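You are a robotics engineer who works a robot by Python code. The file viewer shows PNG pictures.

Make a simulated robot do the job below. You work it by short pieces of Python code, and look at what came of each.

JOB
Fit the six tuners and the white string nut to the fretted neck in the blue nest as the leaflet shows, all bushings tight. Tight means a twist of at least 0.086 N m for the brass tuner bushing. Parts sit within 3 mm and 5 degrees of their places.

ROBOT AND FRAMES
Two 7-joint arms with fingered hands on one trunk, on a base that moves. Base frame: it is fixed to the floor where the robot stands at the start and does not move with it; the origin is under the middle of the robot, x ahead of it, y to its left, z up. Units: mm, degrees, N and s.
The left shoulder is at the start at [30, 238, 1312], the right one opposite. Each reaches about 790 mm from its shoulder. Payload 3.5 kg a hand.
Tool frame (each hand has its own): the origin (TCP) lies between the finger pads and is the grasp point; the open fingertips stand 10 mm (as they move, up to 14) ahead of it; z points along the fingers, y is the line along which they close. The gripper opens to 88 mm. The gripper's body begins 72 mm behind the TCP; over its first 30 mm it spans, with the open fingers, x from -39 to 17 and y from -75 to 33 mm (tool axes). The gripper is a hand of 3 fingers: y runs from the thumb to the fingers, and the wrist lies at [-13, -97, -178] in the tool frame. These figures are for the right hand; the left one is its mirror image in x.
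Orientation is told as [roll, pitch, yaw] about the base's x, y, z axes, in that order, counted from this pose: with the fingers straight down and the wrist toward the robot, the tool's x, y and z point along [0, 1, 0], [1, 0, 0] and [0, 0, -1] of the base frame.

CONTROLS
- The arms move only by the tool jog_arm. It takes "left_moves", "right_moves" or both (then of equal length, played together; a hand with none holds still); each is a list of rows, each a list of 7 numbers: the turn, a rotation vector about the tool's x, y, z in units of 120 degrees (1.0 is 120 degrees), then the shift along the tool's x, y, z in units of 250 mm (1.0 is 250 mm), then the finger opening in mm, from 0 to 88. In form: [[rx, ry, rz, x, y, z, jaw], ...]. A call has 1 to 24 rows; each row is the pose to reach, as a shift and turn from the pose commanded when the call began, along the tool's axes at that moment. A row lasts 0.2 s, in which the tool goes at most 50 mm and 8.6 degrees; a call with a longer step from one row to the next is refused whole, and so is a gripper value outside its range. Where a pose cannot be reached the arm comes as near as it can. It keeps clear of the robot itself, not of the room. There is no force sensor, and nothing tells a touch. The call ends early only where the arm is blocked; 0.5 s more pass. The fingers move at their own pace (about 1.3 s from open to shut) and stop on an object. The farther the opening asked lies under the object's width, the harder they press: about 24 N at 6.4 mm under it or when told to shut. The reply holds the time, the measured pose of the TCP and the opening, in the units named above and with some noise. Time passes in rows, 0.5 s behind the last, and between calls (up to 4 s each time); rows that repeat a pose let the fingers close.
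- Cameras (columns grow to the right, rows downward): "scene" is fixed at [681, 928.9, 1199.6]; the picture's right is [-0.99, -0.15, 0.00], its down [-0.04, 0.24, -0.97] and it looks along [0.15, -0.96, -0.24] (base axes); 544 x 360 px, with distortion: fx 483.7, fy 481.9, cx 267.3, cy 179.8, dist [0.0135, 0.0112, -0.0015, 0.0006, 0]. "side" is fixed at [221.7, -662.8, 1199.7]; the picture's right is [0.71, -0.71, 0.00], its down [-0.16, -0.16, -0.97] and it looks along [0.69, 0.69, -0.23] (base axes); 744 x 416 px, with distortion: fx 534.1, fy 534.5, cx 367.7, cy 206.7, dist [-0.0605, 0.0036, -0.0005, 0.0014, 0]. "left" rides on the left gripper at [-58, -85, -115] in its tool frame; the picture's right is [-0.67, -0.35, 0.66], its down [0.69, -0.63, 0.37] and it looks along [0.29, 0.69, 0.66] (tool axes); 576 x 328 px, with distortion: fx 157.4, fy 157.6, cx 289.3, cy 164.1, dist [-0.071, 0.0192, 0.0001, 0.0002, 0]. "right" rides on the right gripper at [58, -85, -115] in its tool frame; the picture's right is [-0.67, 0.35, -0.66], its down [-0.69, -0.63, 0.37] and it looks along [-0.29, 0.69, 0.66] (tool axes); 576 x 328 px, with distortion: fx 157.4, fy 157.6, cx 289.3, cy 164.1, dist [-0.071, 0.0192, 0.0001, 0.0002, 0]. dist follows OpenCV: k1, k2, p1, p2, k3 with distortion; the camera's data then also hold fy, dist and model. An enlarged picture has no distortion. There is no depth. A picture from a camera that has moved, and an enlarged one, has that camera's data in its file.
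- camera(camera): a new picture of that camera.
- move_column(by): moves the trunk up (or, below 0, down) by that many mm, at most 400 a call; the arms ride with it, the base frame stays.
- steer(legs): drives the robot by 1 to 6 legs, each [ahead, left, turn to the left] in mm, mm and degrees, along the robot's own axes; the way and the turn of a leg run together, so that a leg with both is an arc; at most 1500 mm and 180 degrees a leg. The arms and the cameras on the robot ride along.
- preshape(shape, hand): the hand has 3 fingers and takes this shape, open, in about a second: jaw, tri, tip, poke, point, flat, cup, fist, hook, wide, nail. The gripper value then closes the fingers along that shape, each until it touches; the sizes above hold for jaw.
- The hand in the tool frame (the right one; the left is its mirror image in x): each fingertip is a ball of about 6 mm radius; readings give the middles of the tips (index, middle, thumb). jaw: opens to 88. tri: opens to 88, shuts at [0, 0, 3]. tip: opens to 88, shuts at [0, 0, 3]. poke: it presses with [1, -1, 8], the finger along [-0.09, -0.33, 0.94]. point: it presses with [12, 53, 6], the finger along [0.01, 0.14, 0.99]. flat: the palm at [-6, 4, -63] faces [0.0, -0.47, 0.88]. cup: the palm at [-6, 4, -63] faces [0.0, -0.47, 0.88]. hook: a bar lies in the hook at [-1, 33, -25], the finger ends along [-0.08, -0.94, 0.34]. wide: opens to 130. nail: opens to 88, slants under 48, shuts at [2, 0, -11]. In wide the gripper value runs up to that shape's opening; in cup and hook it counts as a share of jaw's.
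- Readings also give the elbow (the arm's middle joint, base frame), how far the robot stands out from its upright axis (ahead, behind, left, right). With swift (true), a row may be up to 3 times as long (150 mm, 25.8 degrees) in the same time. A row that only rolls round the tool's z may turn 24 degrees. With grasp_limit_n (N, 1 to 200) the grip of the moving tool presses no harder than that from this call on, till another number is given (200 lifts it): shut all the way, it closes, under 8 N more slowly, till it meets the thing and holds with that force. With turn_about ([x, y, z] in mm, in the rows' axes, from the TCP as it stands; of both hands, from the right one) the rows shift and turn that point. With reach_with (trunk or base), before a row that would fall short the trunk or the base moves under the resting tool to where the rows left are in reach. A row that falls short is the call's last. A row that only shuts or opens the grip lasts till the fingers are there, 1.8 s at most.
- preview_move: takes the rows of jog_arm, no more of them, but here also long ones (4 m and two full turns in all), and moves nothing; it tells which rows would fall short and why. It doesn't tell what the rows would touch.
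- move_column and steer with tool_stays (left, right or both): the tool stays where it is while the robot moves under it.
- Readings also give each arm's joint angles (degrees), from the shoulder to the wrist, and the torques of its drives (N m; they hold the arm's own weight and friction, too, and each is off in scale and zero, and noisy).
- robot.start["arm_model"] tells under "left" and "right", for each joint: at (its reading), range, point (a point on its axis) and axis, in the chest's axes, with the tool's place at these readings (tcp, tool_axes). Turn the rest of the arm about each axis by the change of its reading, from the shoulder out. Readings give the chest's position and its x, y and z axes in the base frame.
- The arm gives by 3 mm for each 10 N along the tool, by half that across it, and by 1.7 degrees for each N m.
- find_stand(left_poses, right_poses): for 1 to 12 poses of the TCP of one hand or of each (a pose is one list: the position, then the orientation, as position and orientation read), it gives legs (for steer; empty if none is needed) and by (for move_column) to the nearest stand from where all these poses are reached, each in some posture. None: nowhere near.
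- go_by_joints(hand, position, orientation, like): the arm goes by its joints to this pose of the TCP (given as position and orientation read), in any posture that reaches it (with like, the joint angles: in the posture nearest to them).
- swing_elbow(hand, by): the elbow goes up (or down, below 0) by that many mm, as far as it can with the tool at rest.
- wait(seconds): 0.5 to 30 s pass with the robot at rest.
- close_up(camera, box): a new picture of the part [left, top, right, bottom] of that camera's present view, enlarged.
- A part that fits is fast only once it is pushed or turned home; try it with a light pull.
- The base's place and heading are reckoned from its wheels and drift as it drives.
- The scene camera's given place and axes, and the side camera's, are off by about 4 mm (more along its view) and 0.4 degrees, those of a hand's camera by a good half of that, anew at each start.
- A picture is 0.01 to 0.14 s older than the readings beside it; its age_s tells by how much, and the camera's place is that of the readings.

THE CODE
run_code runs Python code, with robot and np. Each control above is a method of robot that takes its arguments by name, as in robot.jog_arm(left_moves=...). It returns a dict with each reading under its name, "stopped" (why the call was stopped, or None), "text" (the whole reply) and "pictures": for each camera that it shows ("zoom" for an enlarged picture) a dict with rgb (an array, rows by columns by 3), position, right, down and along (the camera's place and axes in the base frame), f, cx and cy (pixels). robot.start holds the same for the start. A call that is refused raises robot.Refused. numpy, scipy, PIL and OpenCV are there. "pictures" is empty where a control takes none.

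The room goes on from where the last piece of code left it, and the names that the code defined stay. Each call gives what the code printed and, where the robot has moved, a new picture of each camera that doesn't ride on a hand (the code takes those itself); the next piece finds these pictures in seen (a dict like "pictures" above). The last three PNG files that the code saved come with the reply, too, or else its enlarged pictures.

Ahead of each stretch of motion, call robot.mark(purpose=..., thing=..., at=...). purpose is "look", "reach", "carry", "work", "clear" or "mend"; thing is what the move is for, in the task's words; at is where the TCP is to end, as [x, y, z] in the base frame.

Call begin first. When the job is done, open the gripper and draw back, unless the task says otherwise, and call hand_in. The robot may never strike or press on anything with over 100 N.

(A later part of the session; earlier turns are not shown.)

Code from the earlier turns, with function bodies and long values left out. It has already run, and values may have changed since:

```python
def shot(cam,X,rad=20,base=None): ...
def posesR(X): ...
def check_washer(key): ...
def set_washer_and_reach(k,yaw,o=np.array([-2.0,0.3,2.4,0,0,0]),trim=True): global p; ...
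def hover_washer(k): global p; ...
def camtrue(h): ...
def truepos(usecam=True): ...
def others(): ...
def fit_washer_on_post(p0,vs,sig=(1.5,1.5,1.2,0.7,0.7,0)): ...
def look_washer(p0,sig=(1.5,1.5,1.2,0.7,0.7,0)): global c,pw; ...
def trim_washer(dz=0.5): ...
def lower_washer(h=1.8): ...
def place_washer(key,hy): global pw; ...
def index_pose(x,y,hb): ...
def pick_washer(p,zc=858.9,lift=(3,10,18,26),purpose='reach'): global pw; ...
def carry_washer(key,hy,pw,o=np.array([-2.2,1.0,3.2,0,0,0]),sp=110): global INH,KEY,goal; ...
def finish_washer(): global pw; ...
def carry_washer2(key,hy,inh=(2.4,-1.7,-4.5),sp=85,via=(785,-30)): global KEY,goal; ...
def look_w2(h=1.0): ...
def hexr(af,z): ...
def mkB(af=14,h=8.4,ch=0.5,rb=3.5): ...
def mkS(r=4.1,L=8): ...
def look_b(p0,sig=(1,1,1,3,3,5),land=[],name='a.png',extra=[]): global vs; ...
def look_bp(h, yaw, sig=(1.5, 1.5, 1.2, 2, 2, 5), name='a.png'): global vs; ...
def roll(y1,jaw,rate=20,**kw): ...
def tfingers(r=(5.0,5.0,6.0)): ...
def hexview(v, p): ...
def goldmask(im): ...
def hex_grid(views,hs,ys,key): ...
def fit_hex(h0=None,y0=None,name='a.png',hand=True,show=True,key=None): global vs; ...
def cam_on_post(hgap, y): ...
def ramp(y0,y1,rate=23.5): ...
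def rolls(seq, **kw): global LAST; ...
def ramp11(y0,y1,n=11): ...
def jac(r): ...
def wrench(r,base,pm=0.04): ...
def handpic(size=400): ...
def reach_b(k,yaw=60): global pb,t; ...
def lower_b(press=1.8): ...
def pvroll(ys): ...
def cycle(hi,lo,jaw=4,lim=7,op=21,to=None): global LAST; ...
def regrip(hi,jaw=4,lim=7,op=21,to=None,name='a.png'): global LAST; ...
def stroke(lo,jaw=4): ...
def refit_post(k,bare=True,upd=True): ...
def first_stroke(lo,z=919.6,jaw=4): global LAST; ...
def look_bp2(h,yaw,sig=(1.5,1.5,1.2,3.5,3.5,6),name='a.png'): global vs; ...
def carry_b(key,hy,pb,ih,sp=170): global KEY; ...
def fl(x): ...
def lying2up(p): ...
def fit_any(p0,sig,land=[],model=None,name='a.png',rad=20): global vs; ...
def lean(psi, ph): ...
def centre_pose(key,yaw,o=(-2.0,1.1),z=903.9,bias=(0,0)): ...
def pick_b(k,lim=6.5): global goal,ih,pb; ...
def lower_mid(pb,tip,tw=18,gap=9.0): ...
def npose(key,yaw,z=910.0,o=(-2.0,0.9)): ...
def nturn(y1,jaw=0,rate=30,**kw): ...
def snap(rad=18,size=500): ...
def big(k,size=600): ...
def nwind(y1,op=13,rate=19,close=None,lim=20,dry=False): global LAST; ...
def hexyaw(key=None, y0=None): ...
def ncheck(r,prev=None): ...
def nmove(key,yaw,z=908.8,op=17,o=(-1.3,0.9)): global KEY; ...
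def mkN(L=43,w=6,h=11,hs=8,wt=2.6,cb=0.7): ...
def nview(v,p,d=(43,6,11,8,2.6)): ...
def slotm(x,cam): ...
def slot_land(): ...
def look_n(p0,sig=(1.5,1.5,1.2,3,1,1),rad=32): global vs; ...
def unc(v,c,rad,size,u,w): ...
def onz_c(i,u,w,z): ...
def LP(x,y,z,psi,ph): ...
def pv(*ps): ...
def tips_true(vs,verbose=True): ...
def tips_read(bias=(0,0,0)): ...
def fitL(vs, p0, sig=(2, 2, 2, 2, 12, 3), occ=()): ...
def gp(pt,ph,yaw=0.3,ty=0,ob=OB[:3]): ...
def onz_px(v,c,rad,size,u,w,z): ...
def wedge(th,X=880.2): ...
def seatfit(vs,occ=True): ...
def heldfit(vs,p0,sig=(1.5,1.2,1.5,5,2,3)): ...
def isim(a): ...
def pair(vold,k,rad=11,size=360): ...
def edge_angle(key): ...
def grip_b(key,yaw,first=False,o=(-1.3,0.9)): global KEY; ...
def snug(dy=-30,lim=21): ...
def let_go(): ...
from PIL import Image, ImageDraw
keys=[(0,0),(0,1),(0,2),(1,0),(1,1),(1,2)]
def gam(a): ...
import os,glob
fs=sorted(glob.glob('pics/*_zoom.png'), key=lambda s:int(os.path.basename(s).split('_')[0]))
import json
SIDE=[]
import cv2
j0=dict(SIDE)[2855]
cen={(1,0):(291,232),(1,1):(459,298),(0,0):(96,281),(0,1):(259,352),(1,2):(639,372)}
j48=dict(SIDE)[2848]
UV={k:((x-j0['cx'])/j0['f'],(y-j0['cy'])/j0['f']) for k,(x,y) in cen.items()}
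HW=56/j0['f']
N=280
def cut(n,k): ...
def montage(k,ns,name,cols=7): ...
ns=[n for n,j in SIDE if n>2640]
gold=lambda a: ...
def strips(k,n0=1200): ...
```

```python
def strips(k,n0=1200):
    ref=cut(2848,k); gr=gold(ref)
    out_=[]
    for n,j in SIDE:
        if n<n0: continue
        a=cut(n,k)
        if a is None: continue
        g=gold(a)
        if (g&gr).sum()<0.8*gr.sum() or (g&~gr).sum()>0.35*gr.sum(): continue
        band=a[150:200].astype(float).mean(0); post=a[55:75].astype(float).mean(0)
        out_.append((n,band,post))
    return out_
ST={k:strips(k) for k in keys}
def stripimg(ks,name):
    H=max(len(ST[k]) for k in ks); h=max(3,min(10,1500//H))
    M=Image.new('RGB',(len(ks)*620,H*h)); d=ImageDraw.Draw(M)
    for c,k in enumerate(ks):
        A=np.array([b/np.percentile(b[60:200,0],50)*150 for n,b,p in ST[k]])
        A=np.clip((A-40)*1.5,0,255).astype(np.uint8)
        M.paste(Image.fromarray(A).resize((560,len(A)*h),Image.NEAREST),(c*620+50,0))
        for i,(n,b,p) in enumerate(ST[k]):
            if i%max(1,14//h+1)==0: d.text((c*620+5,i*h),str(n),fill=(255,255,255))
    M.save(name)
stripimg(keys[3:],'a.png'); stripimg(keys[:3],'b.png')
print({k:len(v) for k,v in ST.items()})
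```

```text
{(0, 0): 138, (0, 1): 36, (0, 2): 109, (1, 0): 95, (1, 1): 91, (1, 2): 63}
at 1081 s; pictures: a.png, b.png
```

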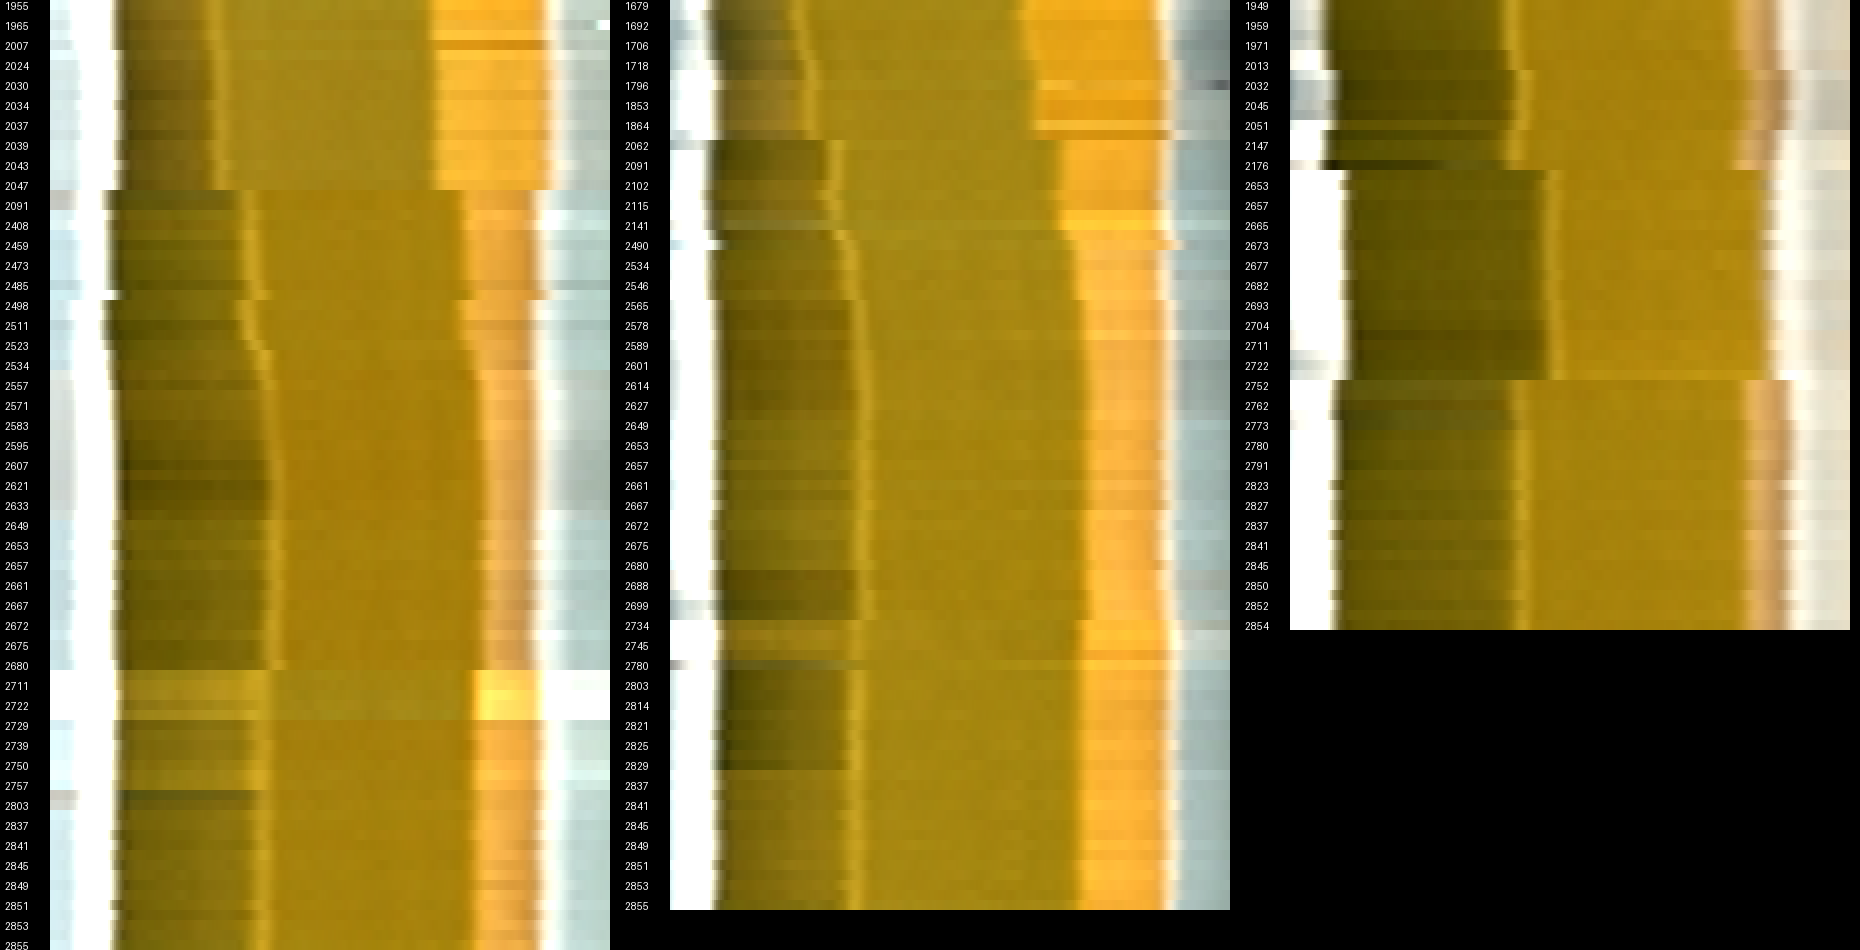

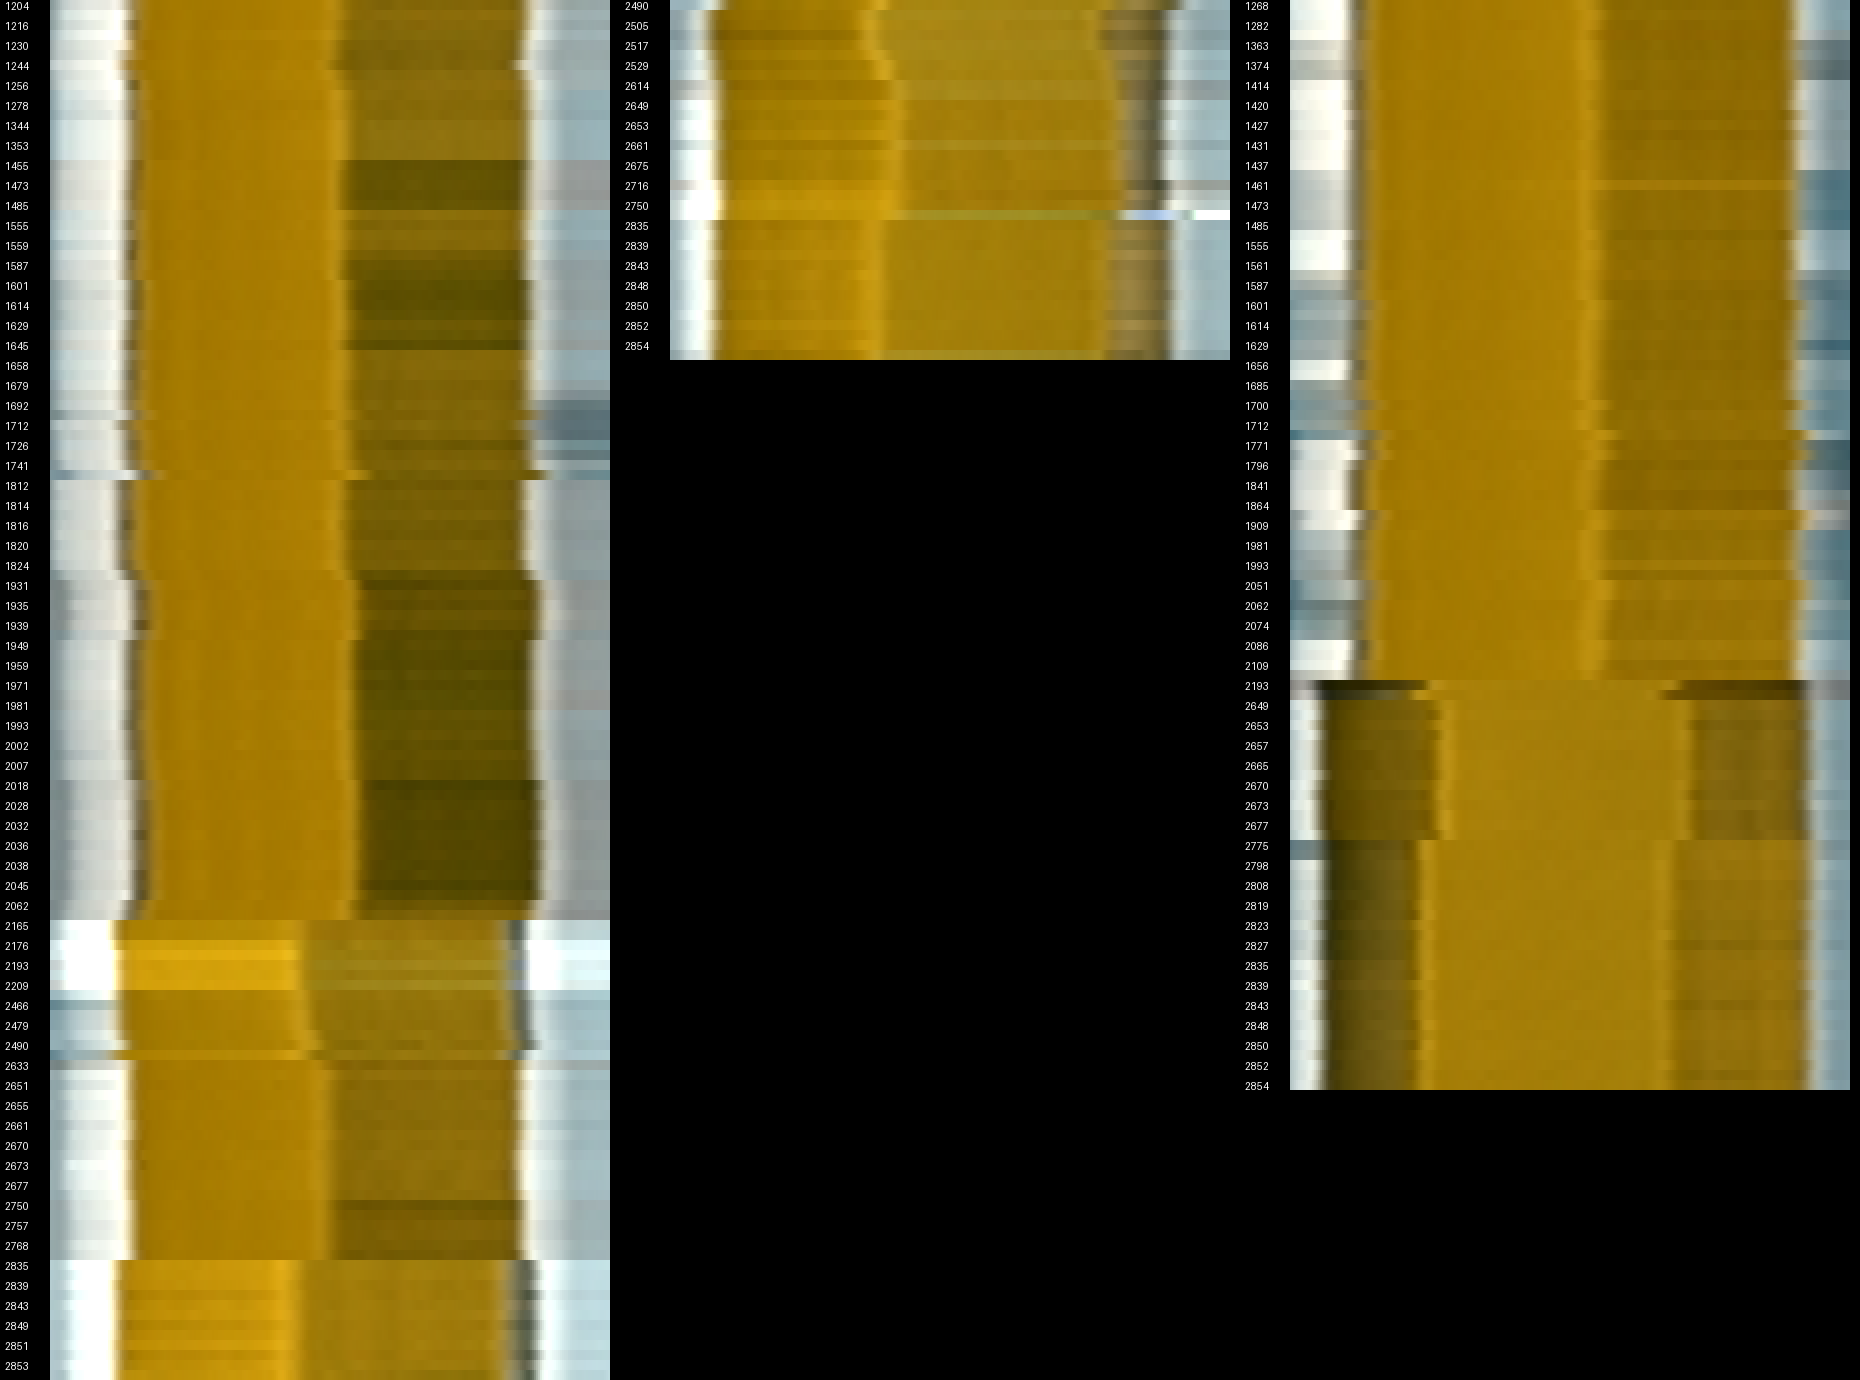

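```python
c=np.array([880,44,928.]); vs=[shot('side',c,30),shot('scene',c,30)]
o_=heldfit(vs,[880.2,43.93,914.9,0,0,0],sig=(1.5,0.3,1,3,1,0.4))
print(o_ if not isinstance(o_,tuple) else o_[0])
a=robot.close_up(camera='side',box=[380,225,520,335])['pictures']['zoom']['rgb']
b=robot.close_up(camera='scene',box=[90,140,330,320])['pictures']['zoom']['rgb']
l=robot.close_up(camera='scene',box=[0,90,190,285])['pictures']['zoom']['rgb']
h=robot.camera(camera='right')['pictures']['right']['rgb']
Image.fromarray(a).save('a.png'); Image.fromarray(b).save('b.png')
M=Image.new('RGB',(l.shape[1]+h.shape[1],max(l.shape[0],h.shape[0]))); M.paste(Image.fromarray(l),(0,0)); M.paste(Image.fromarray(h),(l.shape[1],0)); M.resize((M.width*3//2,M.height*3//2)).save('c.png')
```

```text
n 115 inl 0.99 sd [0.17 0.23 0.09 1.99 0.33 0.33]
nut-seat [ 0.3   0.14 -0.06] [-0.75  0.04  0.  ]
[880.28  44.07 914.82  -0.75   0.04   0.  ]
at 1081 s; pictures: a.png, b.png, c.png
```

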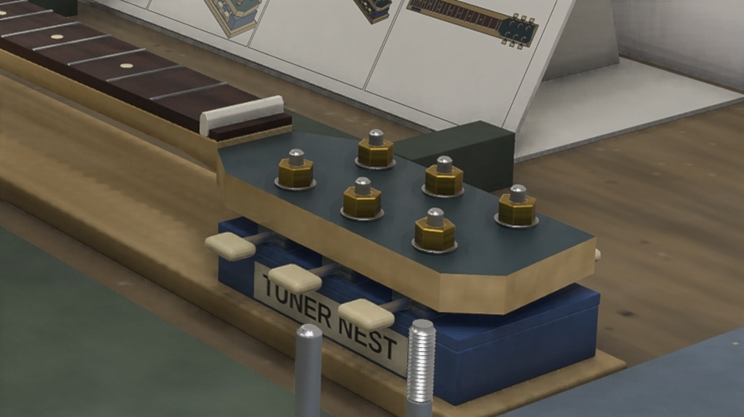

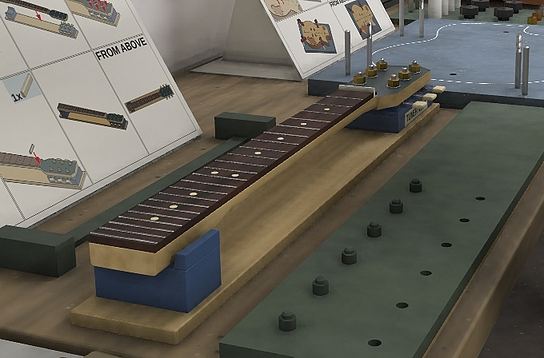

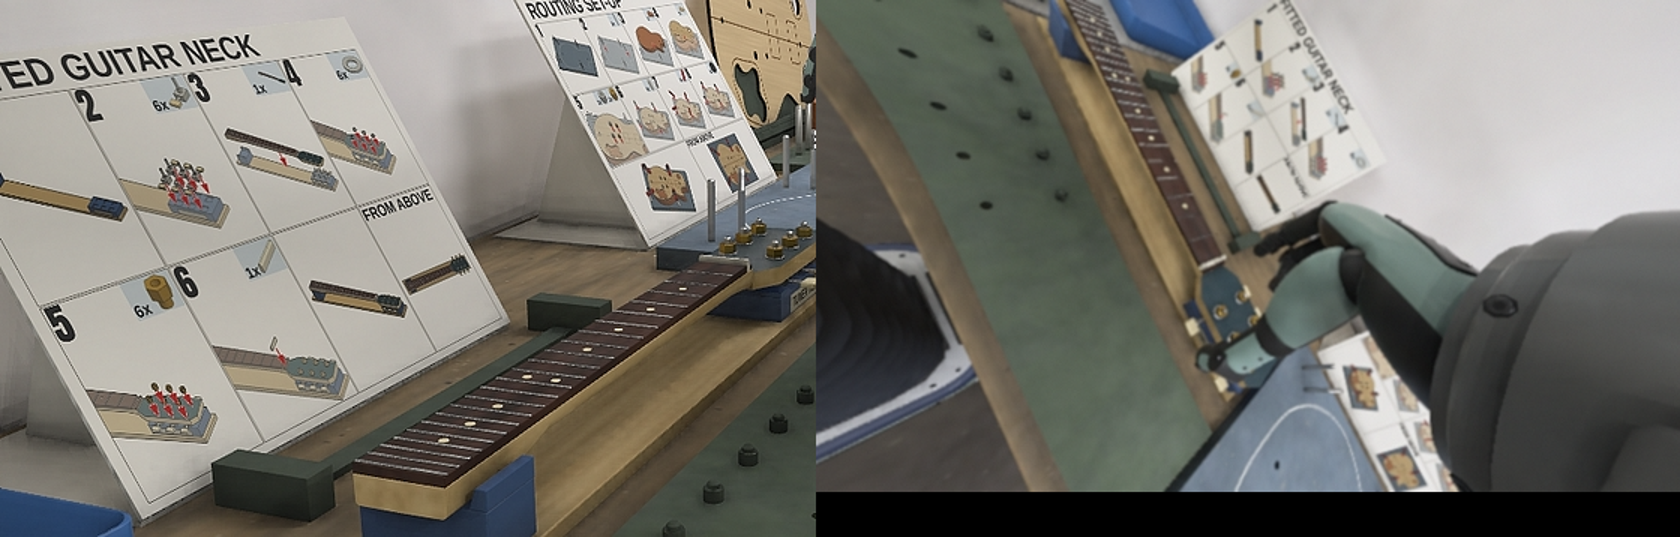

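Request:
hand_in()

```text
Handed in.
```

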